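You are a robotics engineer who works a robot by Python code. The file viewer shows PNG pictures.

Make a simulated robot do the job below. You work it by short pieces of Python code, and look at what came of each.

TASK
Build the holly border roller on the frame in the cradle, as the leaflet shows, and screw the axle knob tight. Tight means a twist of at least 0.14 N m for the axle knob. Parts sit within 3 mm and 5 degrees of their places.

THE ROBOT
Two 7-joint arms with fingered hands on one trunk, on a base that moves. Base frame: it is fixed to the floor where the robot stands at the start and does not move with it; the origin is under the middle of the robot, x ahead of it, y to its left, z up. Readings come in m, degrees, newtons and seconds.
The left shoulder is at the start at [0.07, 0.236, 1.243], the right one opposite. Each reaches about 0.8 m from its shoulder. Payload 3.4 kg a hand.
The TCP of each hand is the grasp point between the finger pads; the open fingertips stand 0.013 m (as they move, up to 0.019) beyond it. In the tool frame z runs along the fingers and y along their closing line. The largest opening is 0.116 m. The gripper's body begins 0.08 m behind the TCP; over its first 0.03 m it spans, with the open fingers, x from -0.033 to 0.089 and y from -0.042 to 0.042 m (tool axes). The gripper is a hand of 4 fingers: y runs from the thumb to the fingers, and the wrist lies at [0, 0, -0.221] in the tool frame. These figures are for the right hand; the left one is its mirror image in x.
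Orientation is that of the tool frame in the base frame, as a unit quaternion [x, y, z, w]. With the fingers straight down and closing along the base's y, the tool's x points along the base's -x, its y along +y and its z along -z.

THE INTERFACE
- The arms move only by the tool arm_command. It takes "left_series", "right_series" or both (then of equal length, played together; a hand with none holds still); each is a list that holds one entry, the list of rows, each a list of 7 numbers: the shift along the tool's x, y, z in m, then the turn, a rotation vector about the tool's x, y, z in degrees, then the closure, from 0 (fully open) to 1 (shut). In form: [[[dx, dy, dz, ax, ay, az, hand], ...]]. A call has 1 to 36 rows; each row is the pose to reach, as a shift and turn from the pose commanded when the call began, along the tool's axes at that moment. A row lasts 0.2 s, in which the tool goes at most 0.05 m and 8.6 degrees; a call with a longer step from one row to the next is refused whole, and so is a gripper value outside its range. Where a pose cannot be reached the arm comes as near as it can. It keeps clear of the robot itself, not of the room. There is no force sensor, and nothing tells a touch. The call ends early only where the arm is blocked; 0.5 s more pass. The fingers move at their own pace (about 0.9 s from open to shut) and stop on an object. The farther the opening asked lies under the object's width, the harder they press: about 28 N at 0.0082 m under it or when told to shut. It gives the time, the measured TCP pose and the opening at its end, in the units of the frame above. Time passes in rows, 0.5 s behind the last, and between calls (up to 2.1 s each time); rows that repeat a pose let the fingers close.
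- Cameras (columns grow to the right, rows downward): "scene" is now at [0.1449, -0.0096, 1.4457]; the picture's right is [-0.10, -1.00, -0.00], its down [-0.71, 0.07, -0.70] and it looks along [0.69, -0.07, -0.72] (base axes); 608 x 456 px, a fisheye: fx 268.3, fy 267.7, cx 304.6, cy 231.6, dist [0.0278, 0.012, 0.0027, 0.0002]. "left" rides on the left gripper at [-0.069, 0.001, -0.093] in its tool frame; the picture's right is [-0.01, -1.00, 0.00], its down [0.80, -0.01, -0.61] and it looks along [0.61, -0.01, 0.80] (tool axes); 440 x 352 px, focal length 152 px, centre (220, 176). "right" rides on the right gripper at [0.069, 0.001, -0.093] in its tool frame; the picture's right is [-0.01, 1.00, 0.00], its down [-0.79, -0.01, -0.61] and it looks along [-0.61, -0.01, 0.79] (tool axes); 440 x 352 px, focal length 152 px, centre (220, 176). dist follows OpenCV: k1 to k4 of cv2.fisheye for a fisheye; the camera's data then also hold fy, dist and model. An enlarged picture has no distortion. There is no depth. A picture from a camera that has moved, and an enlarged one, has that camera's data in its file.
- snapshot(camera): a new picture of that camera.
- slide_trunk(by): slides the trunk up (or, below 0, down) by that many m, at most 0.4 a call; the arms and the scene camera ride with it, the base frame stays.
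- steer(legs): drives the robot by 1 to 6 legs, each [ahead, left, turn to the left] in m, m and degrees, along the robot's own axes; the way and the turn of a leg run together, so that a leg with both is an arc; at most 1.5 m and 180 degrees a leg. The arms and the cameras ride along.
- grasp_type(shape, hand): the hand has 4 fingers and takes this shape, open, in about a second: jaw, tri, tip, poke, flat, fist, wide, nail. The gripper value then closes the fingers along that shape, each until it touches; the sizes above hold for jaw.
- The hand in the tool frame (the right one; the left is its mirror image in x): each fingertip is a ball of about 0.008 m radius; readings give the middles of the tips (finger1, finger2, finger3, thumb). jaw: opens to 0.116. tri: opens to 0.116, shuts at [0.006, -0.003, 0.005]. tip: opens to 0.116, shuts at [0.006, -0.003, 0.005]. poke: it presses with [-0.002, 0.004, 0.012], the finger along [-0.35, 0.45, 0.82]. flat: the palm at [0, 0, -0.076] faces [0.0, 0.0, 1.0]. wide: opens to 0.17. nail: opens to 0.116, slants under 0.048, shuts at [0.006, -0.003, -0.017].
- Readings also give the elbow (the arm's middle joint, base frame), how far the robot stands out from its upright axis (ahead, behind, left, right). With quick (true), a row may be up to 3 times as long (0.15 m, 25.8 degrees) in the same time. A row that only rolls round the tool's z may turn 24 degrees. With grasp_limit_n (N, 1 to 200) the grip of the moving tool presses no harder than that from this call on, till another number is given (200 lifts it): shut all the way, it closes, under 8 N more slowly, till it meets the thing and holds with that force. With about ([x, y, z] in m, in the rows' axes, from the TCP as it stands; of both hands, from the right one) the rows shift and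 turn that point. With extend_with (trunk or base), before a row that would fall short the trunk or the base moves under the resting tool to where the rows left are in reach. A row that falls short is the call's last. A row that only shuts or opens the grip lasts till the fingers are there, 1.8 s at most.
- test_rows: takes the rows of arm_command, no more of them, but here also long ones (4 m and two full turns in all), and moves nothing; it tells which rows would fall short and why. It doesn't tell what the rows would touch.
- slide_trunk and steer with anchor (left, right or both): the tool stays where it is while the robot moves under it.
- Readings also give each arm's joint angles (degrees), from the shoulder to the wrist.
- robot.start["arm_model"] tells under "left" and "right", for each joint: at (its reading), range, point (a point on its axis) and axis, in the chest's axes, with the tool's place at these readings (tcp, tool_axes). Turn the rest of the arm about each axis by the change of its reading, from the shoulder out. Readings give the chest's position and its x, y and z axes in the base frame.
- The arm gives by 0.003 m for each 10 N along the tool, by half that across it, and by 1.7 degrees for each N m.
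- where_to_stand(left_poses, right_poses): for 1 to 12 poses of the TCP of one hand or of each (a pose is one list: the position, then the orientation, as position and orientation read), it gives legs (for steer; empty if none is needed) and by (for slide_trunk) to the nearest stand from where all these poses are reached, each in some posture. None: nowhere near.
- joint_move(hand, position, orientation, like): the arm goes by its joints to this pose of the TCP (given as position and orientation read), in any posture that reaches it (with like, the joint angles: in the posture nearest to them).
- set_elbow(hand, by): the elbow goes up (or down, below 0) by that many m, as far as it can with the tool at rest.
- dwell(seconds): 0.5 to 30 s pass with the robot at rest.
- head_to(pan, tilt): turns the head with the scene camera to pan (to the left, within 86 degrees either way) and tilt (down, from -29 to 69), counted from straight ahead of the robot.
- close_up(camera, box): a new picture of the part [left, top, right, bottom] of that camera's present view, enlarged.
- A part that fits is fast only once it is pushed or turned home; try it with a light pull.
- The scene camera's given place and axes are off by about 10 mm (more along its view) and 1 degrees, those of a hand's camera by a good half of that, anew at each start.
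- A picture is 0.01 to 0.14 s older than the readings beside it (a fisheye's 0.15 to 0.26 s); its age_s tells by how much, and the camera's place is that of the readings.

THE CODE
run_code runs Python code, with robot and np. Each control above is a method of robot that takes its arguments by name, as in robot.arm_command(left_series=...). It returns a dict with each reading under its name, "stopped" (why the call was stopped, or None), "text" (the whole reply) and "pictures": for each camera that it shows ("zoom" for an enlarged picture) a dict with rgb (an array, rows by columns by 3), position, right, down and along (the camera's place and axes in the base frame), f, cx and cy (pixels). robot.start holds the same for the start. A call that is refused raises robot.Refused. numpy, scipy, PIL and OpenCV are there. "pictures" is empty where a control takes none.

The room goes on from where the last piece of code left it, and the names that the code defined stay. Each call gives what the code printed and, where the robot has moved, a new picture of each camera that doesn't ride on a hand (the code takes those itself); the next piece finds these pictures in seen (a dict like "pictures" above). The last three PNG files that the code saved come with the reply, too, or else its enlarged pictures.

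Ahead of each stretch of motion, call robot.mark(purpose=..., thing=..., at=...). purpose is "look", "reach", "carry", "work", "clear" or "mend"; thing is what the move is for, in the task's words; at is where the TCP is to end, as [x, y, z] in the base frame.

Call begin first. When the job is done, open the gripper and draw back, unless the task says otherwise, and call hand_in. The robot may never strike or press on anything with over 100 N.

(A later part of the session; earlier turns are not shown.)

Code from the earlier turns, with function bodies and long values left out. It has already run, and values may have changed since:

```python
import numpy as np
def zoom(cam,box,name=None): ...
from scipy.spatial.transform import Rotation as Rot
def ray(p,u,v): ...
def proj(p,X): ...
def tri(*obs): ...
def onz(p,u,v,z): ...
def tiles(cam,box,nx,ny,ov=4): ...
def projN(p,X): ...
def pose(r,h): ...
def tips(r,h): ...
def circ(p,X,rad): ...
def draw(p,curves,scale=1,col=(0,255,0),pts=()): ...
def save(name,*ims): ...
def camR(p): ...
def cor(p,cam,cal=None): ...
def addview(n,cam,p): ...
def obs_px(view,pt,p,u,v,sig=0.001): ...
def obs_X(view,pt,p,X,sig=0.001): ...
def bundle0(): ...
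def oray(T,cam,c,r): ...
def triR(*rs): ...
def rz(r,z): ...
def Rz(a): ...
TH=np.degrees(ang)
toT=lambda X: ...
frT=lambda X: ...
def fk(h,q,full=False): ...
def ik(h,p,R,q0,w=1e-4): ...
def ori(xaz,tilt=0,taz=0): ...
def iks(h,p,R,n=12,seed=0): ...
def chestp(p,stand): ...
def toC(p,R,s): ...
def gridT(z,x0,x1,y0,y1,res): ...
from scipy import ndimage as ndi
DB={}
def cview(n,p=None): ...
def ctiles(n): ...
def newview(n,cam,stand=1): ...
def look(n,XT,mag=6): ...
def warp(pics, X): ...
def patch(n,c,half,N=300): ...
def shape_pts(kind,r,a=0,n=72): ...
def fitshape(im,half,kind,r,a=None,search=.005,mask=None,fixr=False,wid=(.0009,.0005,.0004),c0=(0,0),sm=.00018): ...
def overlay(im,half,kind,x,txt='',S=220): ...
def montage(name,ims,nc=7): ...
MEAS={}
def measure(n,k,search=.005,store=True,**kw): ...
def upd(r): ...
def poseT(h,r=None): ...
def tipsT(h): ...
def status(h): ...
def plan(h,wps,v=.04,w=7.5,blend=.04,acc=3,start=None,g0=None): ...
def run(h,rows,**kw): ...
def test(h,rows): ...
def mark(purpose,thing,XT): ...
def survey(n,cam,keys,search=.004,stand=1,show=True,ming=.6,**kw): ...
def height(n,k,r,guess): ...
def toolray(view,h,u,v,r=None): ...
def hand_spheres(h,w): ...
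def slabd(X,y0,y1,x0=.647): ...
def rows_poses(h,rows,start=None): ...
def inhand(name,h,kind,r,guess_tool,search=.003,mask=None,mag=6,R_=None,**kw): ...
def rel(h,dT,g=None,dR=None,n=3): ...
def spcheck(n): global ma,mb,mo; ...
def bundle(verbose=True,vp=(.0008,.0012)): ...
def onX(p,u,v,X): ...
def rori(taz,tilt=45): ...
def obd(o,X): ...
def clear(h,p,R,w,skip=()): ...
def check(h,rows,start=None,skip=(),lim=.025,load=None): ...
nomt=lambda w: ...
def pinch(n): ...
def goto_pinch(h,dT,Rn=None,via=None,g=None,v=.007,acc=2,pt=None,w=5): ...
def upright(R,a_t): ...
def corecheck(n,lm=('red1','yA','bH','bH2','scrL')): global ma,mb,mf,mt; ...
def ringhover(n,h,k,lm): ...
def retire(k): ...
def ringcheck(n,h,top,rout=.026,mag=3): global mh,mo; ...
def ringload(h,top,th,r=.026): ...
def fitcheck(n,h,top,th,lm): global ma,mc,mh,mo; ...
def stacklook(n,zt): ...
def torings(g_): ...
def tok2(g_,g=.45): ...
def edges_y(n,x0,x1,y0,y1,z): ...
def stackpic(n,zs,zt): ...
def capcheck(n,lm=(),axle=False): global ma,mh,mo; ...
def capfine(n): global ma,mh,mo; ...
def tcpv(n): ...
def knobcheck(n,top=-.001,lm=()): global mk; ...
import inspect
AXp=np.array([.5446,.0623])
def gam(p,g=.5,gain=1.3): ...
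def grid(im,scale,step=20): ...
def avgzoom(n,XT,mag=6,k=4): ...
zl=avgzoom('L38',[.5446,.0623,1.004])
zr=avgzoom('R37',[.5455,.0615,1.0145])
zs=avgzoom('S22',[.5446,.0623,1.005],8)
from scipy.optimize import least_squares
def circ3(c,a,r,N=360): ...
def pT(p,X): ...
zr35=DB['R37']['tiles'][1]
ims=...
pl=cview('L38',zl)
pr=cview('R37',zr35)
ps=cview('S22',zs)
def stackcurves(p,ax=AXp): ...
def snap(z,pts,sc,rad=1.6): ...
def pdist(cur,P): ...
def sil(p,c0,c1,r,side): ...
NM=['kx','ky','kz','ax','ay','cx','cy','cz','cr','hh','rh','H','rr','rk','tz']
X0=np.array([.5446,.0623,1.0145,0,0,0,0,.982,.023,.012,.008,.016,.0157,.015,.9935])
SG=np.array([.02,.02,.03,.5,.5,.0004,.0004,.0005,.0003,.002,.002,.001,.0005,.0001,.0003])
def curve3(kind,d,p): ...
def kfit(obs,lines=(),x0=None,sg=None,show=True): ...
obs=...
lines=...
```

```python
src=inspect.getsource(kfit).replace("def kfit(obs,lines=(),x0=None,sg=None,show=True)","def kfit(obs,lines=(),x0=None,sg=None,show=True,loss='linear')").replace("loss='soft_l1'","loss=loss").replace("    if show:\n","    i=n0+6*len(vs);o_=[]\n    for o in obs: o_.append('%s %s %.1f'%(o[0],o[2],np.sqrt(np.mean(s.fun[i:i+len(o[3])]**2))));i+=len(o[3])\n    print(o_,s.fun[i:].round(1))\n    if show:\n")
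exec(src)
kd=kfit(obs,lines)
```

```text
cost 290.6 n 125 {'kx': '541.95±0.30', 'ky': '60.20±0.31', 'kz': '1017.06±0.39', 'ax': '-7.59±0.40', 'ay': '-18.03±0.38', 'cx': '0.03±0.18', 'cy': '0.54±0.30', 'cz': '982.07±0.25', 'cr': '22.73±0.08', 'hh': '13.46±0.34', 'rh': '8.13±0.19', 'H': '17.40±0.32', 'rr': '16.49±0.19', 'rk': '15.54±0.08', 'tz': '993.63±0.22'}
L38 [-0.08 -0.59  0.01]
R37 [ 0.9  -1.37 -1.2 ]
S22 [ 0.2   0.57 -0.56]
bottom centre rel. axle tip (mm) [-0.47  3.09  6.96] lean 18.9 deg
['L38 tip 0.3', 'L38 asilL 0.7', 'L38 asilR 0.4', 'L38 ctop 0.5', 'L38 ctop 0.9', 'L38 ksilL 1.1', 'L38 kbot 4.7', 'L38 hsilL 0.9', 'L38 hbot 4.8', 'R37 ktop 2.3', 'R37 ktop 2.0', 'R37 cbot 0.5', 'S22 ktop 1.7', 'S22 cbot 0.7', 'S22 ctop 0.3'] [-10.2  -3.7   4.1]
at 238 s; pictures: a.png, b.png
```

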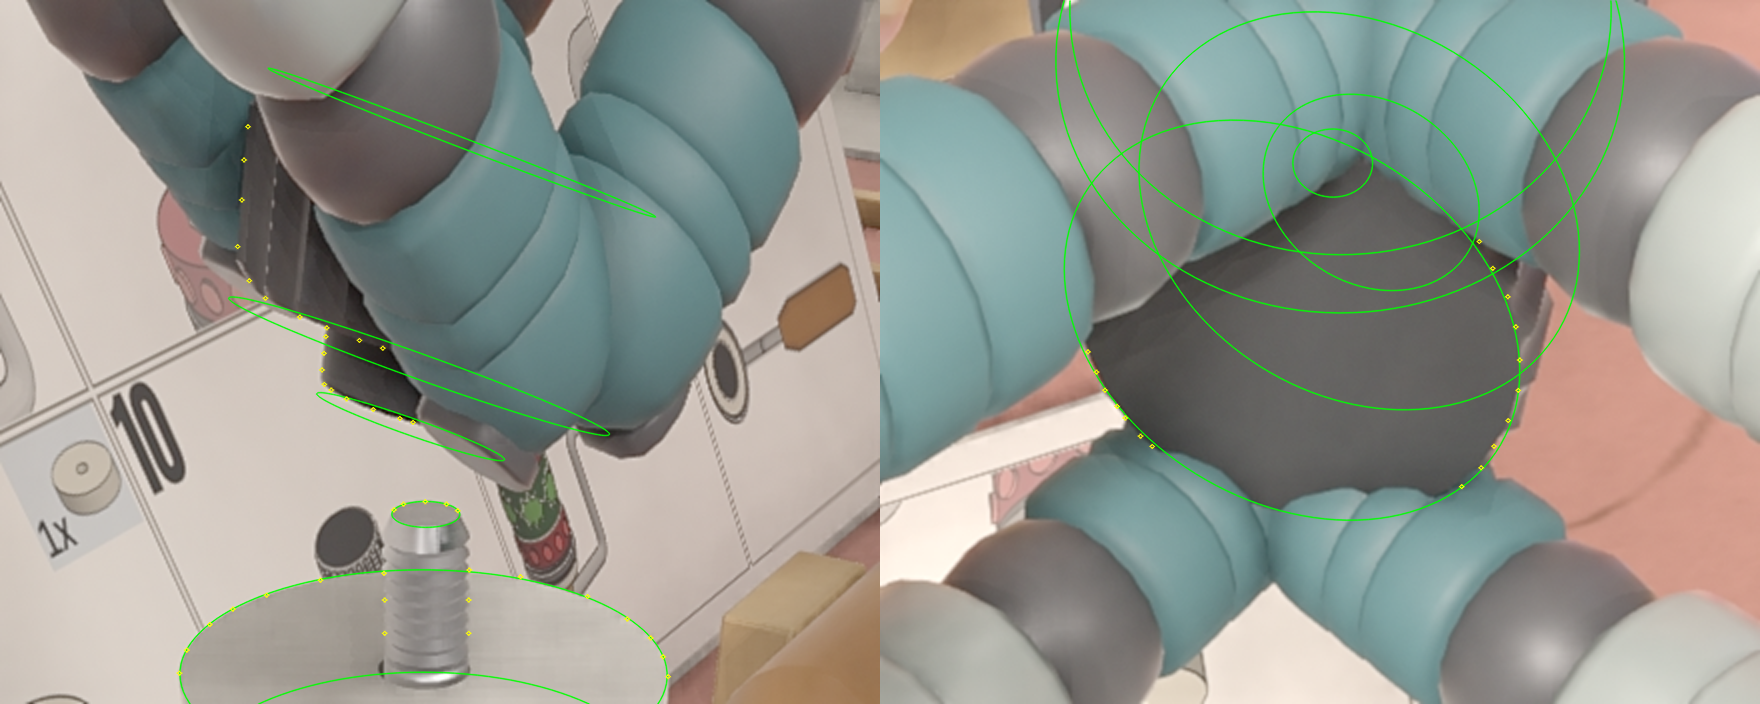

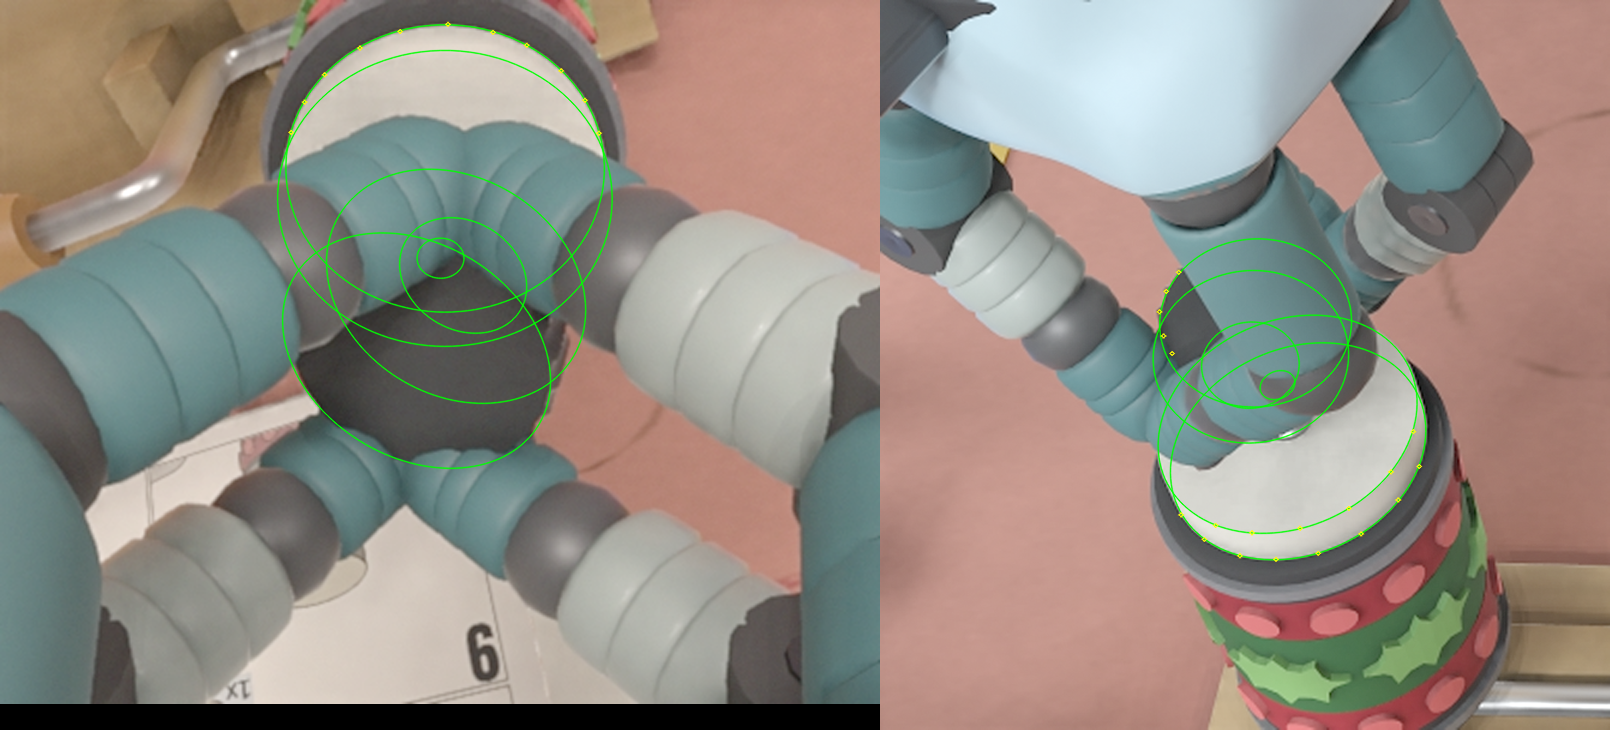

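```python
curve3_0=curve3
def near(p,c,a,r,N=80,span=100):
    v=toT(p['position'])-c;v-=a*(v@a);v/=np.linalg.norm(v);w=np.cross(a,v);t=np.radians(np.linspace(-span,span,N));return c+r*(np.outer(np.cos(t),v)+np.outer(np.sin(t),w))
def curve3(kind,d,p):
    C=np.array([d['kx'],d['ky'],d['kz']]);a=np.array([d['ax'],d['ay'],1]);a/=np.linalg.norm(a)
    if kind=='kbot': return near(p,C-a*d['hh'],a,d['rr']-.0003)
    if kind=='hbot': return near(p,C-a*d['H'],a,d['rh'])
    return curve3_0(kind,d,p)
x0=X0.copy();x0[3:5]=[-.08,-.08]
kd=kfit(obs,lines,x0=x0)
```

```text
cost 36.2 n 125 {'kx': '542.90±0.29', 'ky': '60.27±0.32', 'kz': '1017.45±0.40', 'ax': '-6.22±0.28', 'ay': '-12.37±0.39', 'cx': '0.16±0.18', 'cy': '0.25±0.30', 'cz': '981.70±0.27', 'cr': '22.95±0.08', 'hh': '11.50±0.34', 'rh': '8.14±0.18', 'H': '16.36±0.32', 'rr': '15.94±0.19', 'rk': '15.04±0.08', 'tz': '993.54±0.25'}
L38 [-0.58  0.09  0.77]
R37 [-0.08 -0.82  0.29]
S22 [ 0.08 -0.06 -0.34]
bottom centre rel. axle tip (mm) [0.02 1.4  8.01] lean 13.6 deg
['L38 tip 0.3', 'L38 asilL 0.5', 'L38 asilR 0.2', 'L38 ctop 0.4', 'L38 ctop 0.9', 'L38 ksilL 0.8', 'L38 kbot 1.8', 'L38 hsilL 0.1', 'L38 hbot 0.5', 'R37 ktop 0.7', 'R37 ktop 1.6', 'R37 cbot 0.4', 'S22 ktop 0.8', 'S22 cbot 0.5', 'S22 ctop 0.2'] [-0.7  1.   0.7]
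at 238 s; pictures: a.png, b.png
```

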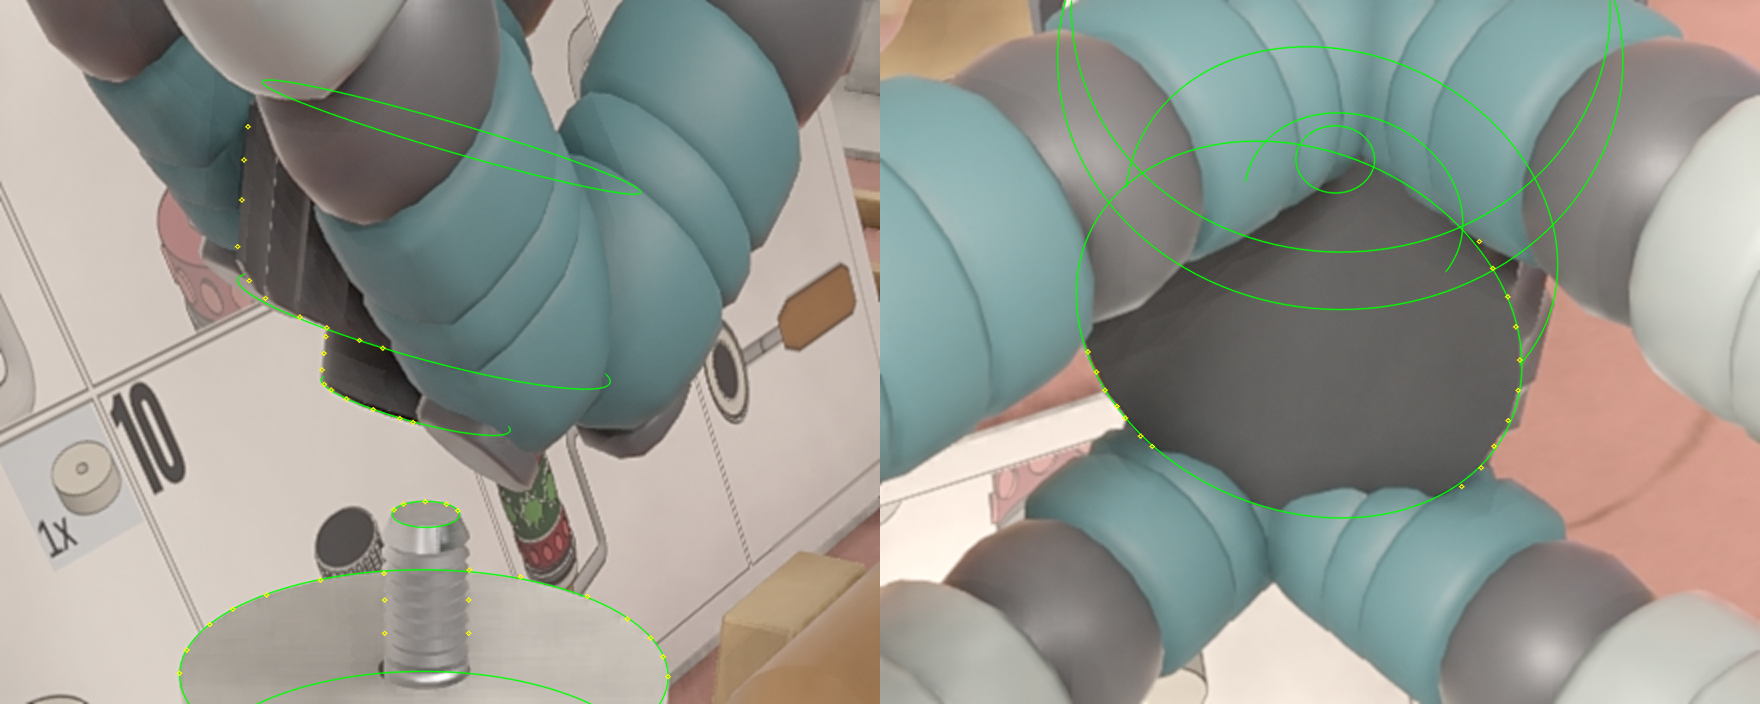

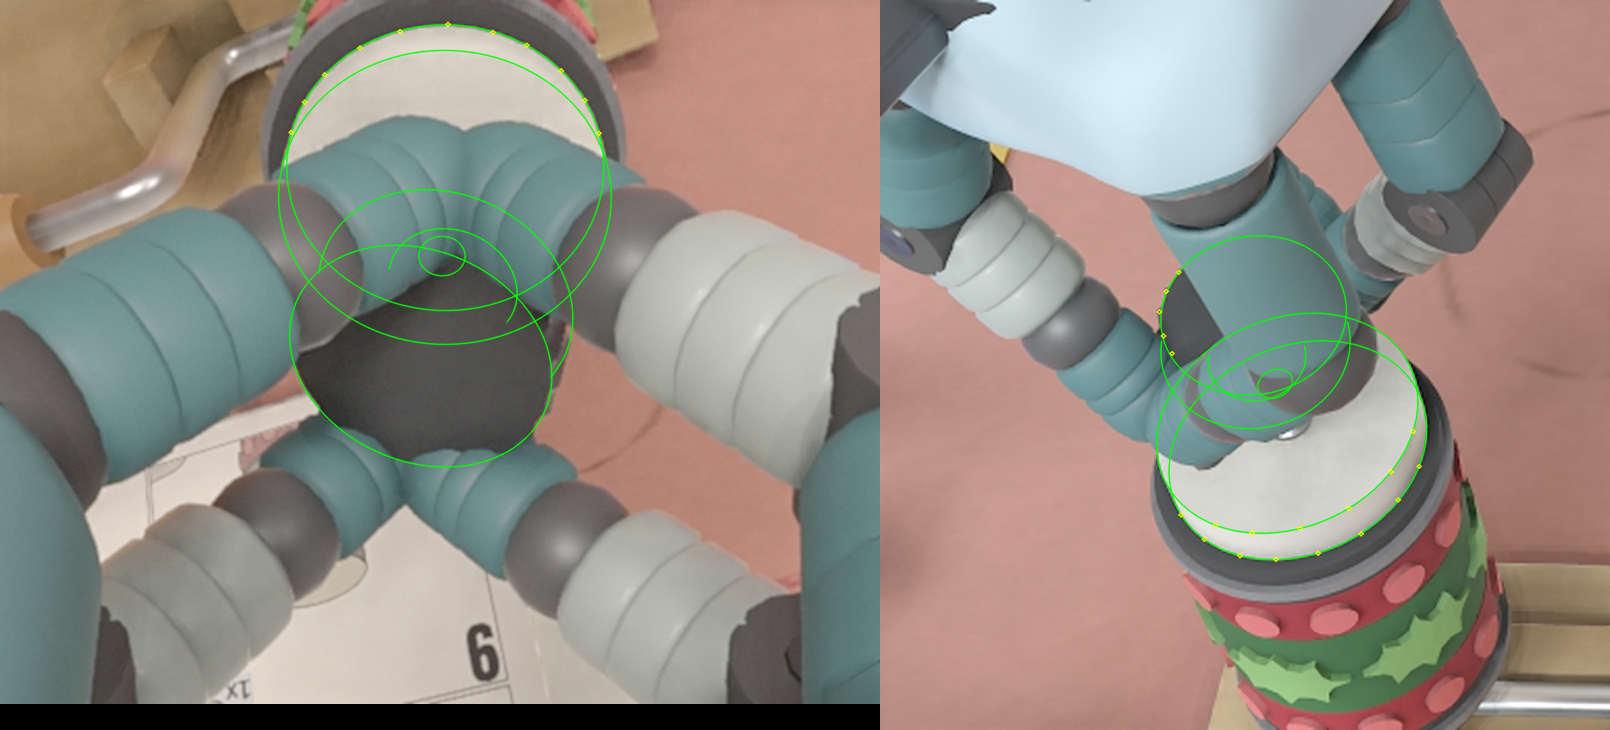

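```python
p,R=poseT('right');tt=tcpv('R37')+kd['off']['R37'];print('tcp',tt,p)
KB=R.T@(kd['B']-tt);KA=R.T@kd['a'];print('B in tool',KB,'axis in tool',KA)
ax=np.cross(kd['a'],[0,0,1]);Q=Rot.from_rotvec(ax/np.linalg.norm(ax)*np.arccos(kd['a'][2])).as_matrix()
Rn=Q@R
dT=np.array([*AXp,.9935+.004])-kd['B']
rows,e=goto_pinch('right',dT,Rn,pt=KB,w=3.5,acc=2)
print(e,dT,np.round(rows,4));test('right',rows);check('right',rows,lim=.04)
def cone(p0,R0,pt,angs,dz,g=1.,start=None):
    "turn clockwise (seen from above) about the vertical through the tool point pt; rows from the pose start"
    ps,Rs_=start or (p0,R0);c=p0+R0@pt;rows=[]
    for a_,z_ in zip(angs,dz):
        Rk=Rz(-a_)@R0;pk=c+[0,0,z_]-Rk@pt;rows.append([*map(float,Rs_.T@(pk-ps)),*map(float,np.degrees(Rot.from_matrix(Rs_.T@Rk).as_rotvec())),g])
    return rows
r2=cone(e,Rn,KB,np.arange(1,16)*20,np.linspace(-.006,-.008,15),start=(p,R))
test('right',rows+r2)
```

```text
tcp [0.5448 0.0621 1.0142] [0.5448 0.0639 1.014 ]
B in tool [0.0008 0.0014 0.0127] axis in tool [ 0.0126 -0.234  -0.9722]
[0.5461 0.0652 1.0099] [-0.     -0.0014 -0.004 ] [[-0.      0.0001  0.0002  0.8206  0.0646 -0.0049  1.    ]
 [-0.0002  0.0004  0.001   3.3168  0.2612 -0.0198  1.    ]
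 [-0.0004  0.0008  0.002   6.734   0.5303 -0.0403  1.    ]
 [-0.0005  0.0013  0.0031 10.1527  0.7995 -0.0608  1.    ]
 [-0.0007  0.0016  0.0038 12.6854  0.999  -0.0759  1.    ]
 [-0.0007  0.0017  0.0041 13.5426  1.0665 -0.081   1.    ]]
6 rows: every row is in reach
right fingertips at the last pose, as now bent (base frame): [[0.477, 0.247, 1.007], [0.515, 0.242, 1.009], [0.514, 0.23, 1.008], [0.477, 0.239, 1.009]]
clearance {'axle': 0.0137, 'corep': 0.0285, 'stack': 0.0219, 'capon': 0.0129}
21 rows: right hand would fall short: row 16, 17, 18, 19, 20, 21 (row 16: joint 7 at its end (1 is at the shoulder); short by 0.001 m and 148.0 degrees; another posture of the arm reaches the last pose; with extend_with the robot looks for a place from which the rows are in reach)
right fingertips at the last pose, as now bent (base frame): [[0.479, 0.228, 0.999], [0.503, 0.258, 1.001], [0.512, 0.252, 1.0], [0.486, 0.223, 1.001]]
at 238 s; pictures: scene
```

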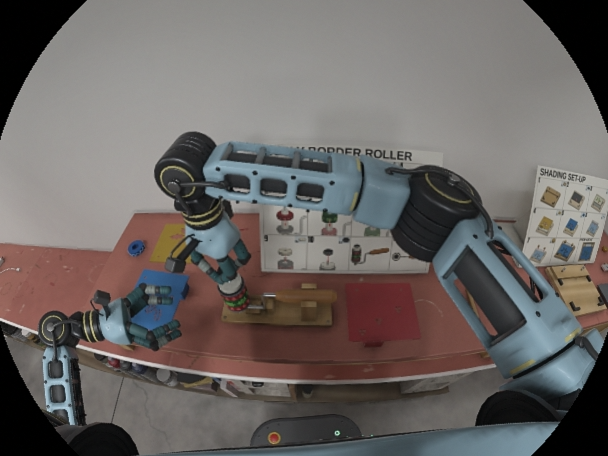

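```python
mark('carry','axle knob',e)
r=run('right',rows);print(r['stopped'])
p,R=poseT('right');print(((tipsT('right')-p)@R).round(4))
newview('R38','right');newview('L39','left');newview('S23','scene')
zl=avgzoom('L39',[.5446,.0623,1.000]);t=tcpv('R38');zr=avgzoom('R38',t);zr35=avgzoom('R38',[.5446,.0623,.985]);zs=avgzoom('S23',[.5446,.0623,1.000],8)
save('a',grid(draw(gam(zl),[],3),3));save('b',grid(draw(gam(zr),[],2),2),grid(draw(gam(zr35),[],2),2));save('c',grid(draw(gam(zs),[],2),2))
```

```text
right t 239.1 T [0.5466 0.0641 1.0108] xaz 157.7 z [-0.1037 -0.2071 -0.9728] w 0.002 q [92.8, -20.9, -86.4, 50.8, -86.4, 106.6, -169.6] chest z 1.1937
None
[[ 0.0194  0.0059  0.0022]
 [-0.0187  0.0022 -0.0001]
 [-0.0189 -0.0091  0.0043]
 [ 0.0191 -0.0031  0.0018]]
at 239 s; pictures: scene, a.png, b.png, c.png
```

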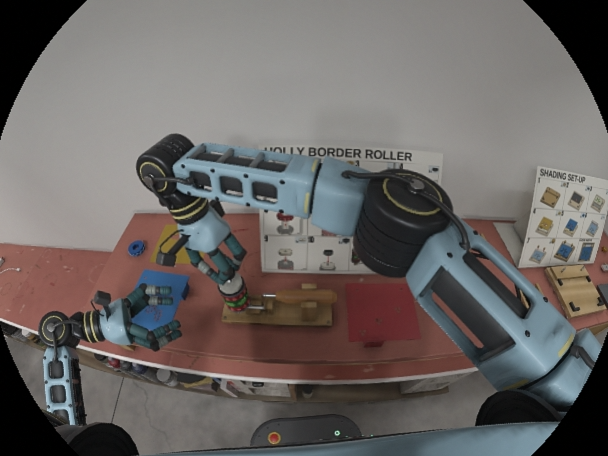

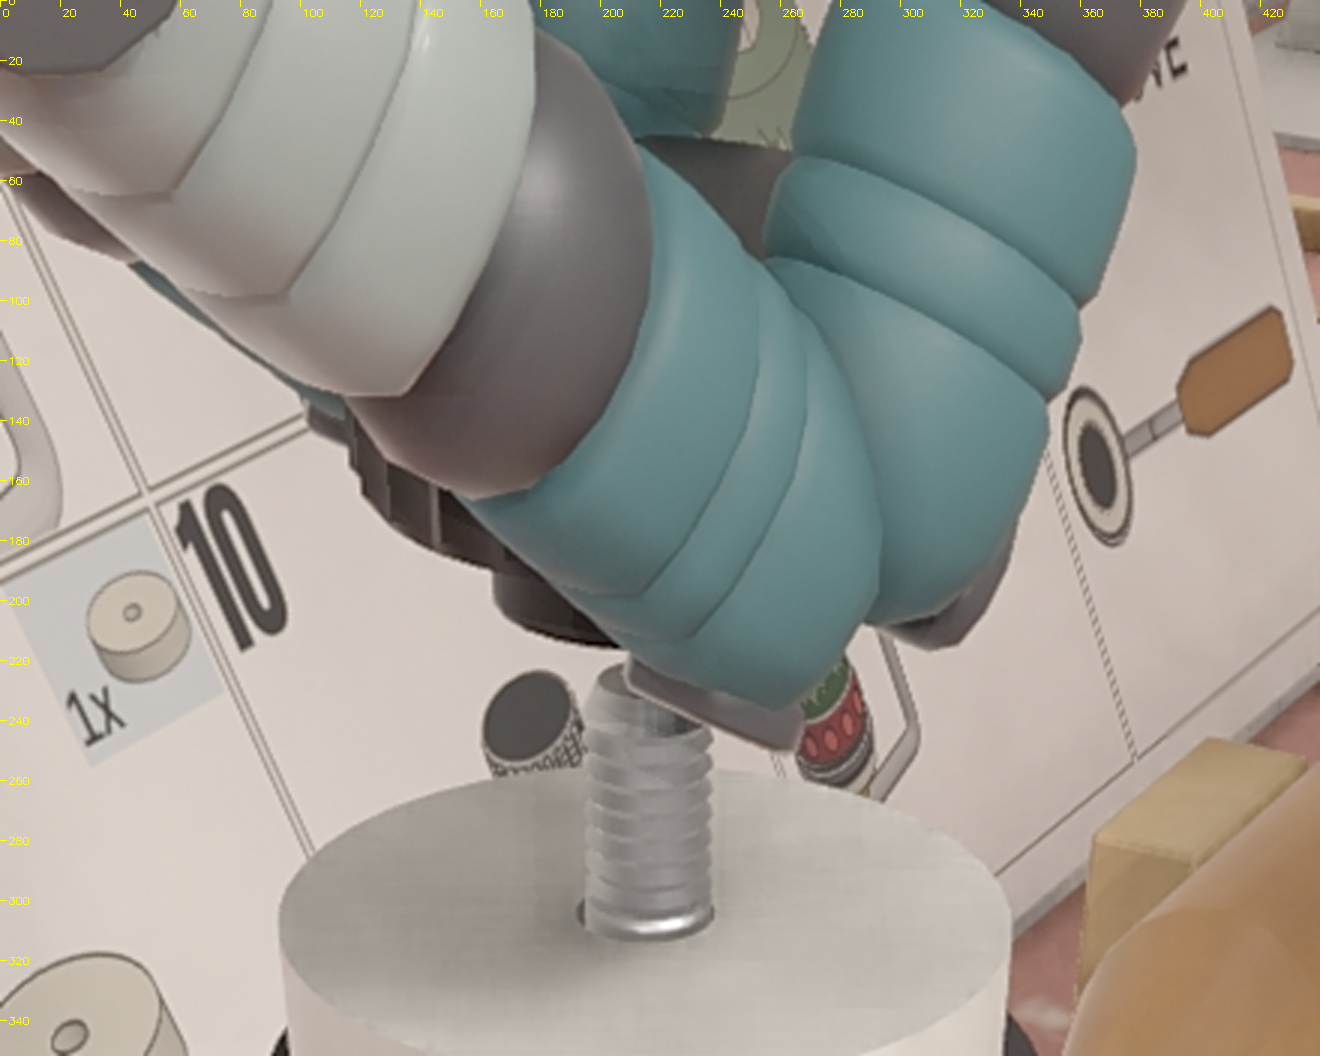

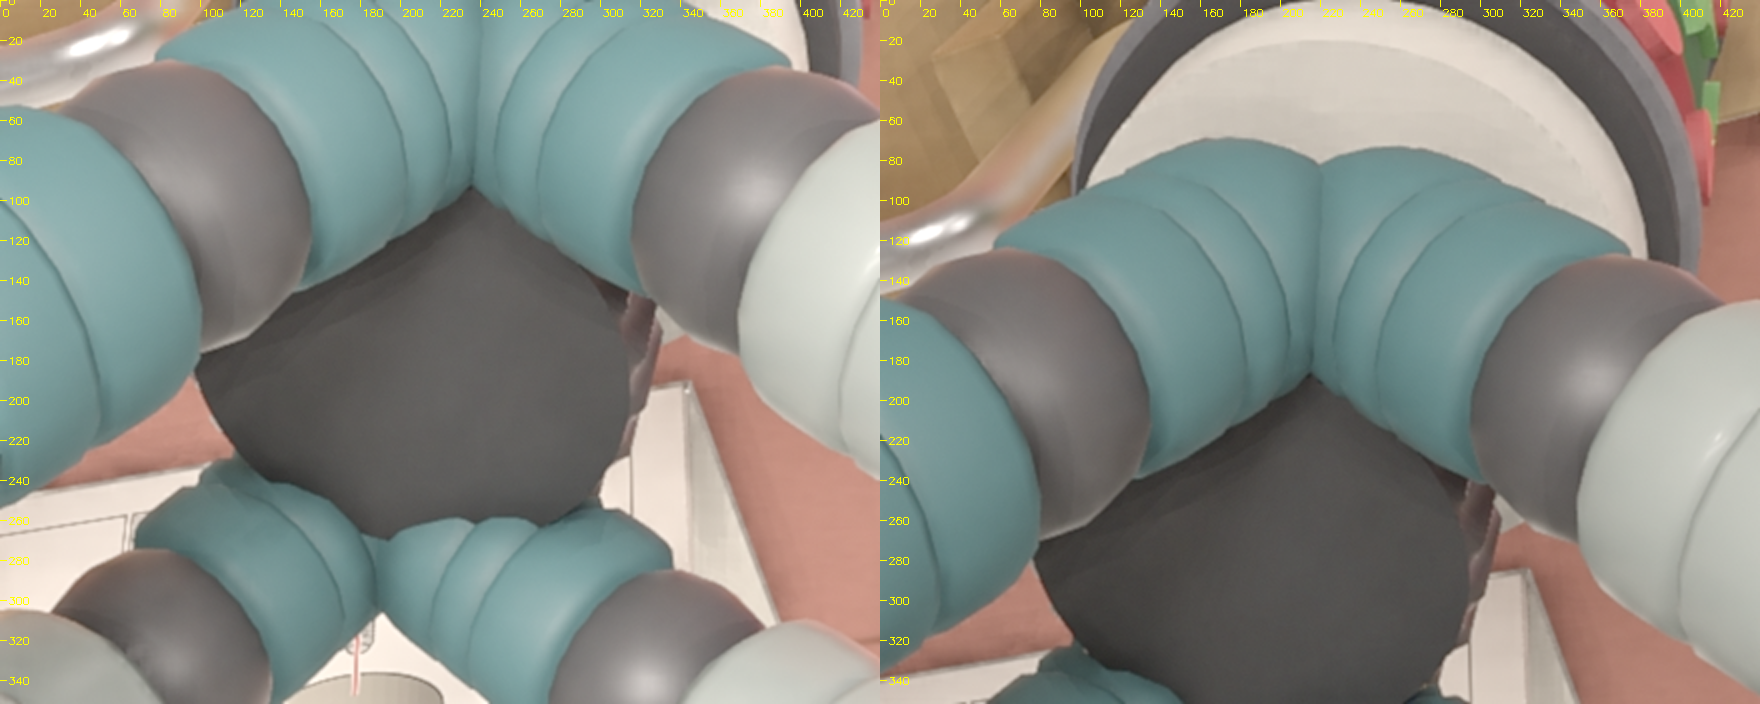

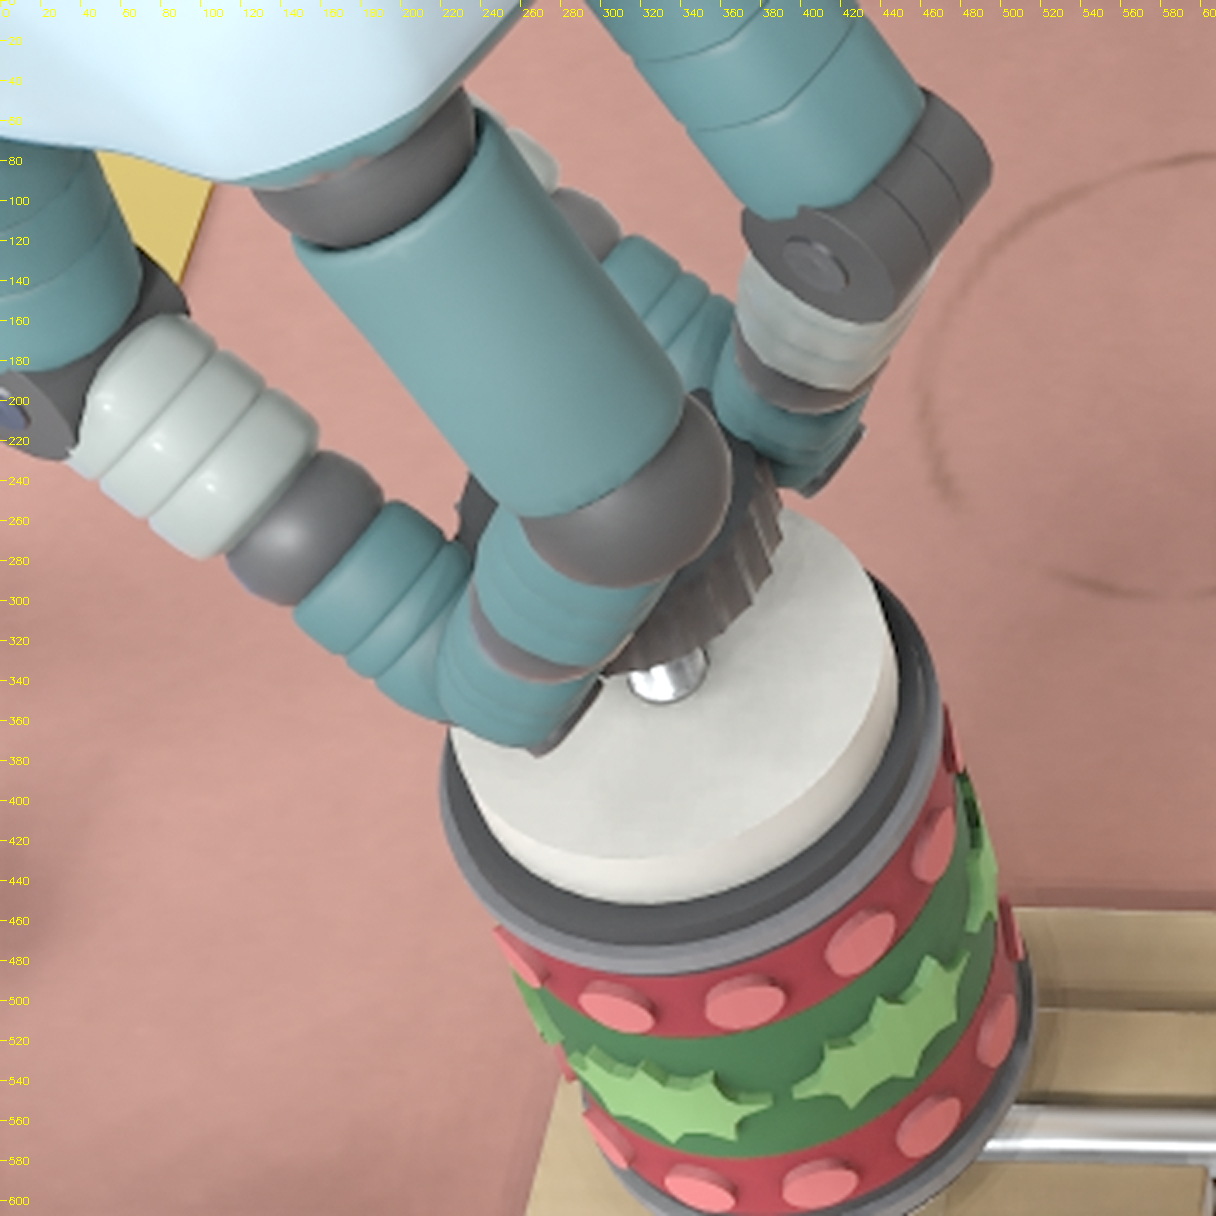

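```python
o2=lambda L:[(x-880,y) for x,y in L]
obs=[('L39',zl,'tip',np.array([(598,676),(612,666)])/3,.8),
('L39',zl,'asilL',np.array([(585,775),(586,820),(586,880)])/3,.5),('L39',zl,'asilR',np.array([(713,770),(712,815),(712,880)])/3,.5),
('L39',zl,'ctop',snap(zl,[(279,925),(288,890),(324,851),(360,829),(410,807),(490,783)],3),.6),
('L39',zl,'ctop',snap(zl,[(790,782),(890,812),(950,844),(985,872),(1004,899),(1011,930)],3),.6),
('L39',zl,'kbot',snap(zl,[(368,503),(390,527),(415,542),(445,554),(480,566)],3),1.),
('L39',zl,'hsilL',snap(zl,[(493,578),(493,588),(494,598)],3),.5),
('L39',zl,'hbot',snap(zl,[(498,613),(510,624),(530,633),(560,641),(590,645),(612,647)],3),.5),
('L39',zl,'ktop',snap(zl,[(725,139),(750,142),(785,149)],3),.7),
('R38',zr,'ktop',snap(zr,[(198,381),(205,402),(214,420),(225,437),(234,448),(248,465),(261,476)],2),.6),
('R38',zr,'ktop',snap(zr,[(585,272),(602,297),(616,326),(625,356),(629,389),(625,419),(615,449),(603,476),(588,496),(568,514)],2),.9),
('R38',zr35,'cbot',snap(zr35,o2([(1100,165),(1130,110),(1170,63),(1220,28),(1280,5)]),2,2.5),.7),
('R38',zr35,'cbot',snap(zr35,o2([(1430,8),(1490,33),(1550,78),(1600,135),(1630,190),(1645,235)]),2,2.5),.7),
('R38',zr35,'ctop',snap(zr35,o2([(1230,58),(1280,43),(1330,40),(1400,48),(1470,75),(1530,115),(1580,170)]),2,3),1.2),
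('S23',zs,'ktop',snap(zs,[(470,478),(461,505),(460,530)],2),1.5),
('S23',zs,'kbot',snap(zs,[(620,672),(660,668),(700,648),(745,612),(772,570),(782,530)],2,2),1.5),
('S23',zs,'cbot',snap(zs,[(488,831),(528,871),(588,897),(648,904),(718,892),(788,858),(848,801),(883,746)],2,2.5),.6),
('S23',zs,'ctop',snap(zs,[(548,844),(608,858),(688,851),(768,816),(838,756),(878,691)],2,2.5),1.)]
lines=[('L39',zl,np.array([(433,490),(438,543)])/3,1.2)]
x0=np.array([kd[k] for k in NM]);x0[:5]=[.5446,.0623,1.014,0,0];sg=np.array([.02,.02,.03,.03,.03,.0003,.0003,.0003,.0001,.0003,.0002,.0003,.0002,.0001,.0003])
kd2=kfit(obs,lines,x0=x0,sg=sg)
```

```text
cost 89.1 n 129 {'kx': '545.14±0.20', 'ky': '62.89±0.26', 'kz': '1013.12±0.23', 'ax': '-0.68±0.49', 'ay': '1.33±0.33', 'cx': '0.10±0.15', 'cy': '0.29±0.23', 'cz': '981.14±0.22', 'cr': '23.05±0.06', 'hh': '10.66±0.17', 'rh': '8.17±0.13', 'H': '15.92±0.11', 'rr': '15.69±0.14', 'rk': '14.82±0.07', 'tz': '993.99±0.21'}
L39 [-1.19  0.49  0.48]
R38 [-0.32 -0.54  0.9 ]
S23 [-0.44 -0.02 -0.13]
bottom centre rel. axle tip (mm) [0.73 0.22 3.21] lean 1.5 deg
['L39 tip 3.3', 'L39 asilL 0.5', 'L39 asilR 0.2', 'L39 ctop 0.4', 'L39 ctop 0.5', 'L39 kbot 0.6', 'L39 hsilL 0.5', 'L39 hbot 0.4', 'L39 ktop 0.2', 'R38 ktop 0.4', 'R38 ktop 1.0', 'R38 cbot 4.1', 'R38 cbot 0.6', 'R38 ctop 0.8', 'S23 ktop 0.8', 'S23 kbot 1.3', 'S23 cbot 0.6', 'S23 ctop 0.4'] [-2.]
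at 239 s; pictures: a.png, b.png
```

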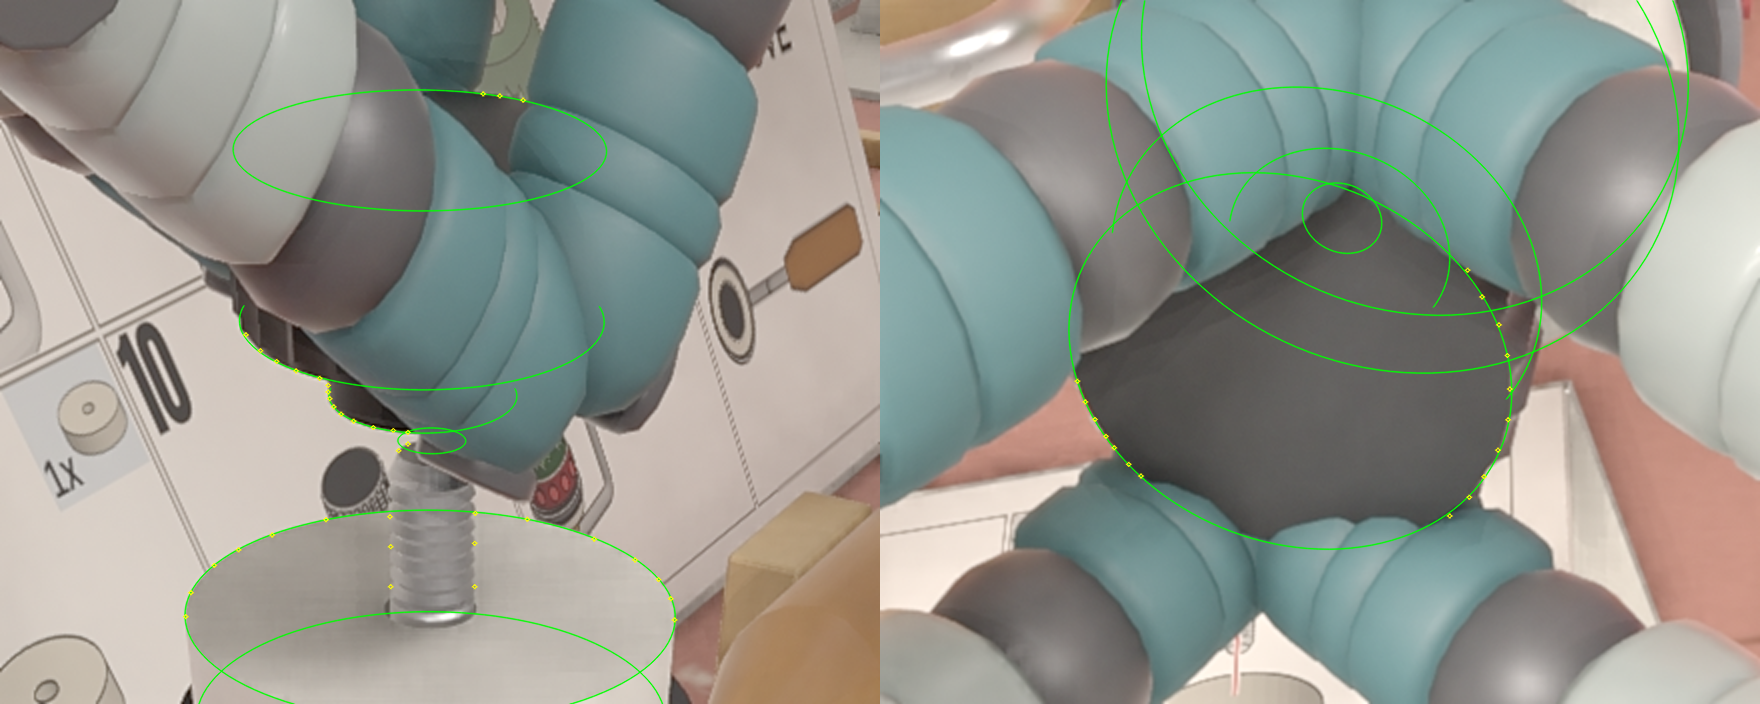

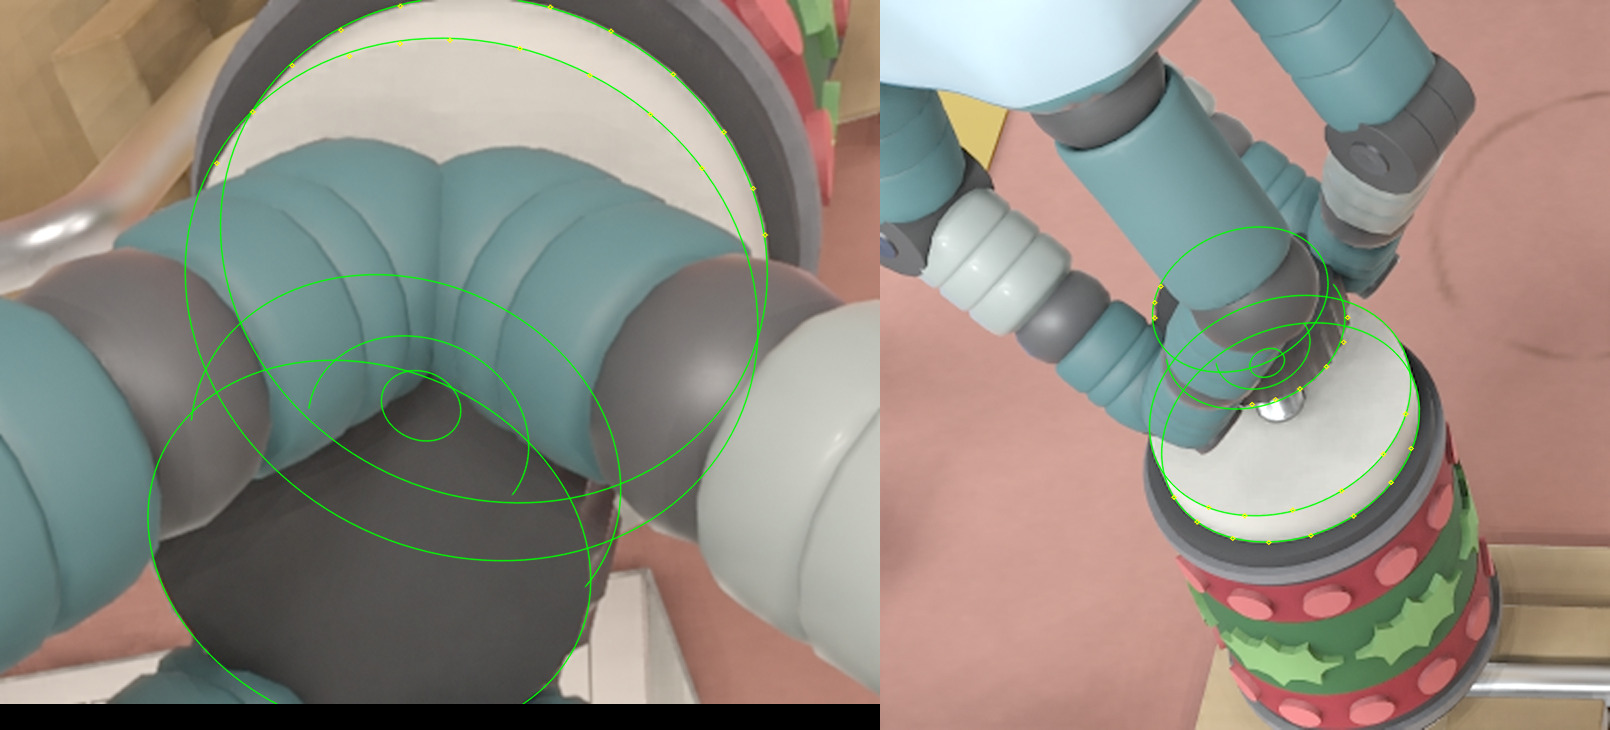

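```python
obs=[o for o in obs if o[2]!='tip']
i=[j for j,o in enumerate(obs) if o[0]=='R38' and o[2]=='cbot'][0];o=obs[i];obs[i]=(o[0],o[1],o[2],o[3][2:],o[4])
kd2=kfit(obs,lines,x0=x0,sg=sg,show=False)
p,R=poseT('right');tt=tcpv('R38')+kd2['off']['R38'];print('tcp',tt,p)
print('B in tool',R.T@(kd2['B']-tt),KB,'axis in tool',R.T@kd2['a'],KA)
```

```text
cost 23.8 n 125 {'kx': '545.52±0.20', 'ky': '62.37±0.26', 'kz': '1013.35±0.29', 'ax': '-0.66±0.50', 'ay': '1.18±0.33', 'cx': '0.15±0.15', 'cy': '0.21±0.24', 'cz': '981.48±0.28', 'cr': '22.97±0.06', 'hh': '10.78±0.16', 'rh': '8.10±0.13', 'H': '16.00±0.11', 'rr': '15.54±0.13', 'rk': '15.01±0.07', 'tz': '993.54±0.30'}
L39 [-1.02  0.22  0.82]
R38 [-0.46 -0.29  2.06]
S23 [-0.02 -0.11 -0.46]
bottom centre rel. axle tip (mm) [ 1.1  -0.26  3.8 ] lean 1.4 deg
['L39 asilL 0.5', 'L39 asilR 0.3', 'L39 ctop 0.2', 'L39 ctop 0.3', 'L39 kbot 0.5', 'L39 hsilL 0.5', 'L39 hbot 0.3', 'L39 ktop 0.2', 'R38 ktop 0.2', 'R38 ktop 1.0', 'R38 cbot 0.4', 'R38 cbot 0.3', 'R38 ctop 0.6', 'S23 ktop 0.3', 'S23 kbot 0.9', 'S23 cbot 0.4', 'S23 ctop 0.3'] [-2.1]
tcp [0.5464 0.0637 1.0104] [0.5466 0.0641 1.0108]
B in tool [-0.0002  0.0012  0.0131] [0.0008 0.0014 0.0127] axis in tool [ 0.0362 -0.2165 -0.9756] [ 0.0126 -0.234  -0.9722]
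at 239 s; pictures: none, as the robot has not moved
```

```python
p,R=poseT('right');d=[-.0009,.0001,-.0035]
mark('carry','axle knob',p+d)
r=run('right',rel('right',d,n=3));print(r['stopped'])
p,R=poseT('right');print(((tipsT('right')-p)@R).round(4))
def trio(k):
    global zl,zr,zr35,zs
    n=['R%d'%k,'L%d'%(k+1),'S%d'%(k-15)]
    newview(n[0],'right');newview(n[1],'left');newview(n[2],'scene')
    zl=avgzoom(n[1],[.5446,.0623,.997]);t=tcpv(n[0]);zr=avgzoom(n[0],t);zr35=avgzoom(n[0],[.5446,.0623,.980]);zs=avgzoom(n[2],[.5446,.0623,1.000],8)
    save('a',grid(draw(gam(zl),[],3),3));save('b',grid(draw(gam(zr),[],2),2),grid(draw(gam(zr35),[],2),2));save('c',grid(draw(gam(zs),[],2),2))
    print(n,'tcp by cam',t);return n
trio(39)
```

```text
right t 239.8 T [0.5472 0.066  1.0082] xaz 157.7 z [-0.1018 -0.2078 -0.9729] w 0.002 q [92.5, -21.0, -86.7, 50.7, -86.6, 106.2, -169.7] chest z 1.1937
None
[[ 0.0194  0.0059  0.0022]
 [-0.0187  0.0022 -0.0001]
 [-0.0189 -0.0091  0.0043]
 [ 0.0191 -0.0031  0.0018]]
['R39', 'L40', 'S24'] tcp by cam [0.5472 0.0648 1.0067]
at 240 s; pictures: scene, a.png, b.png, c.png
```

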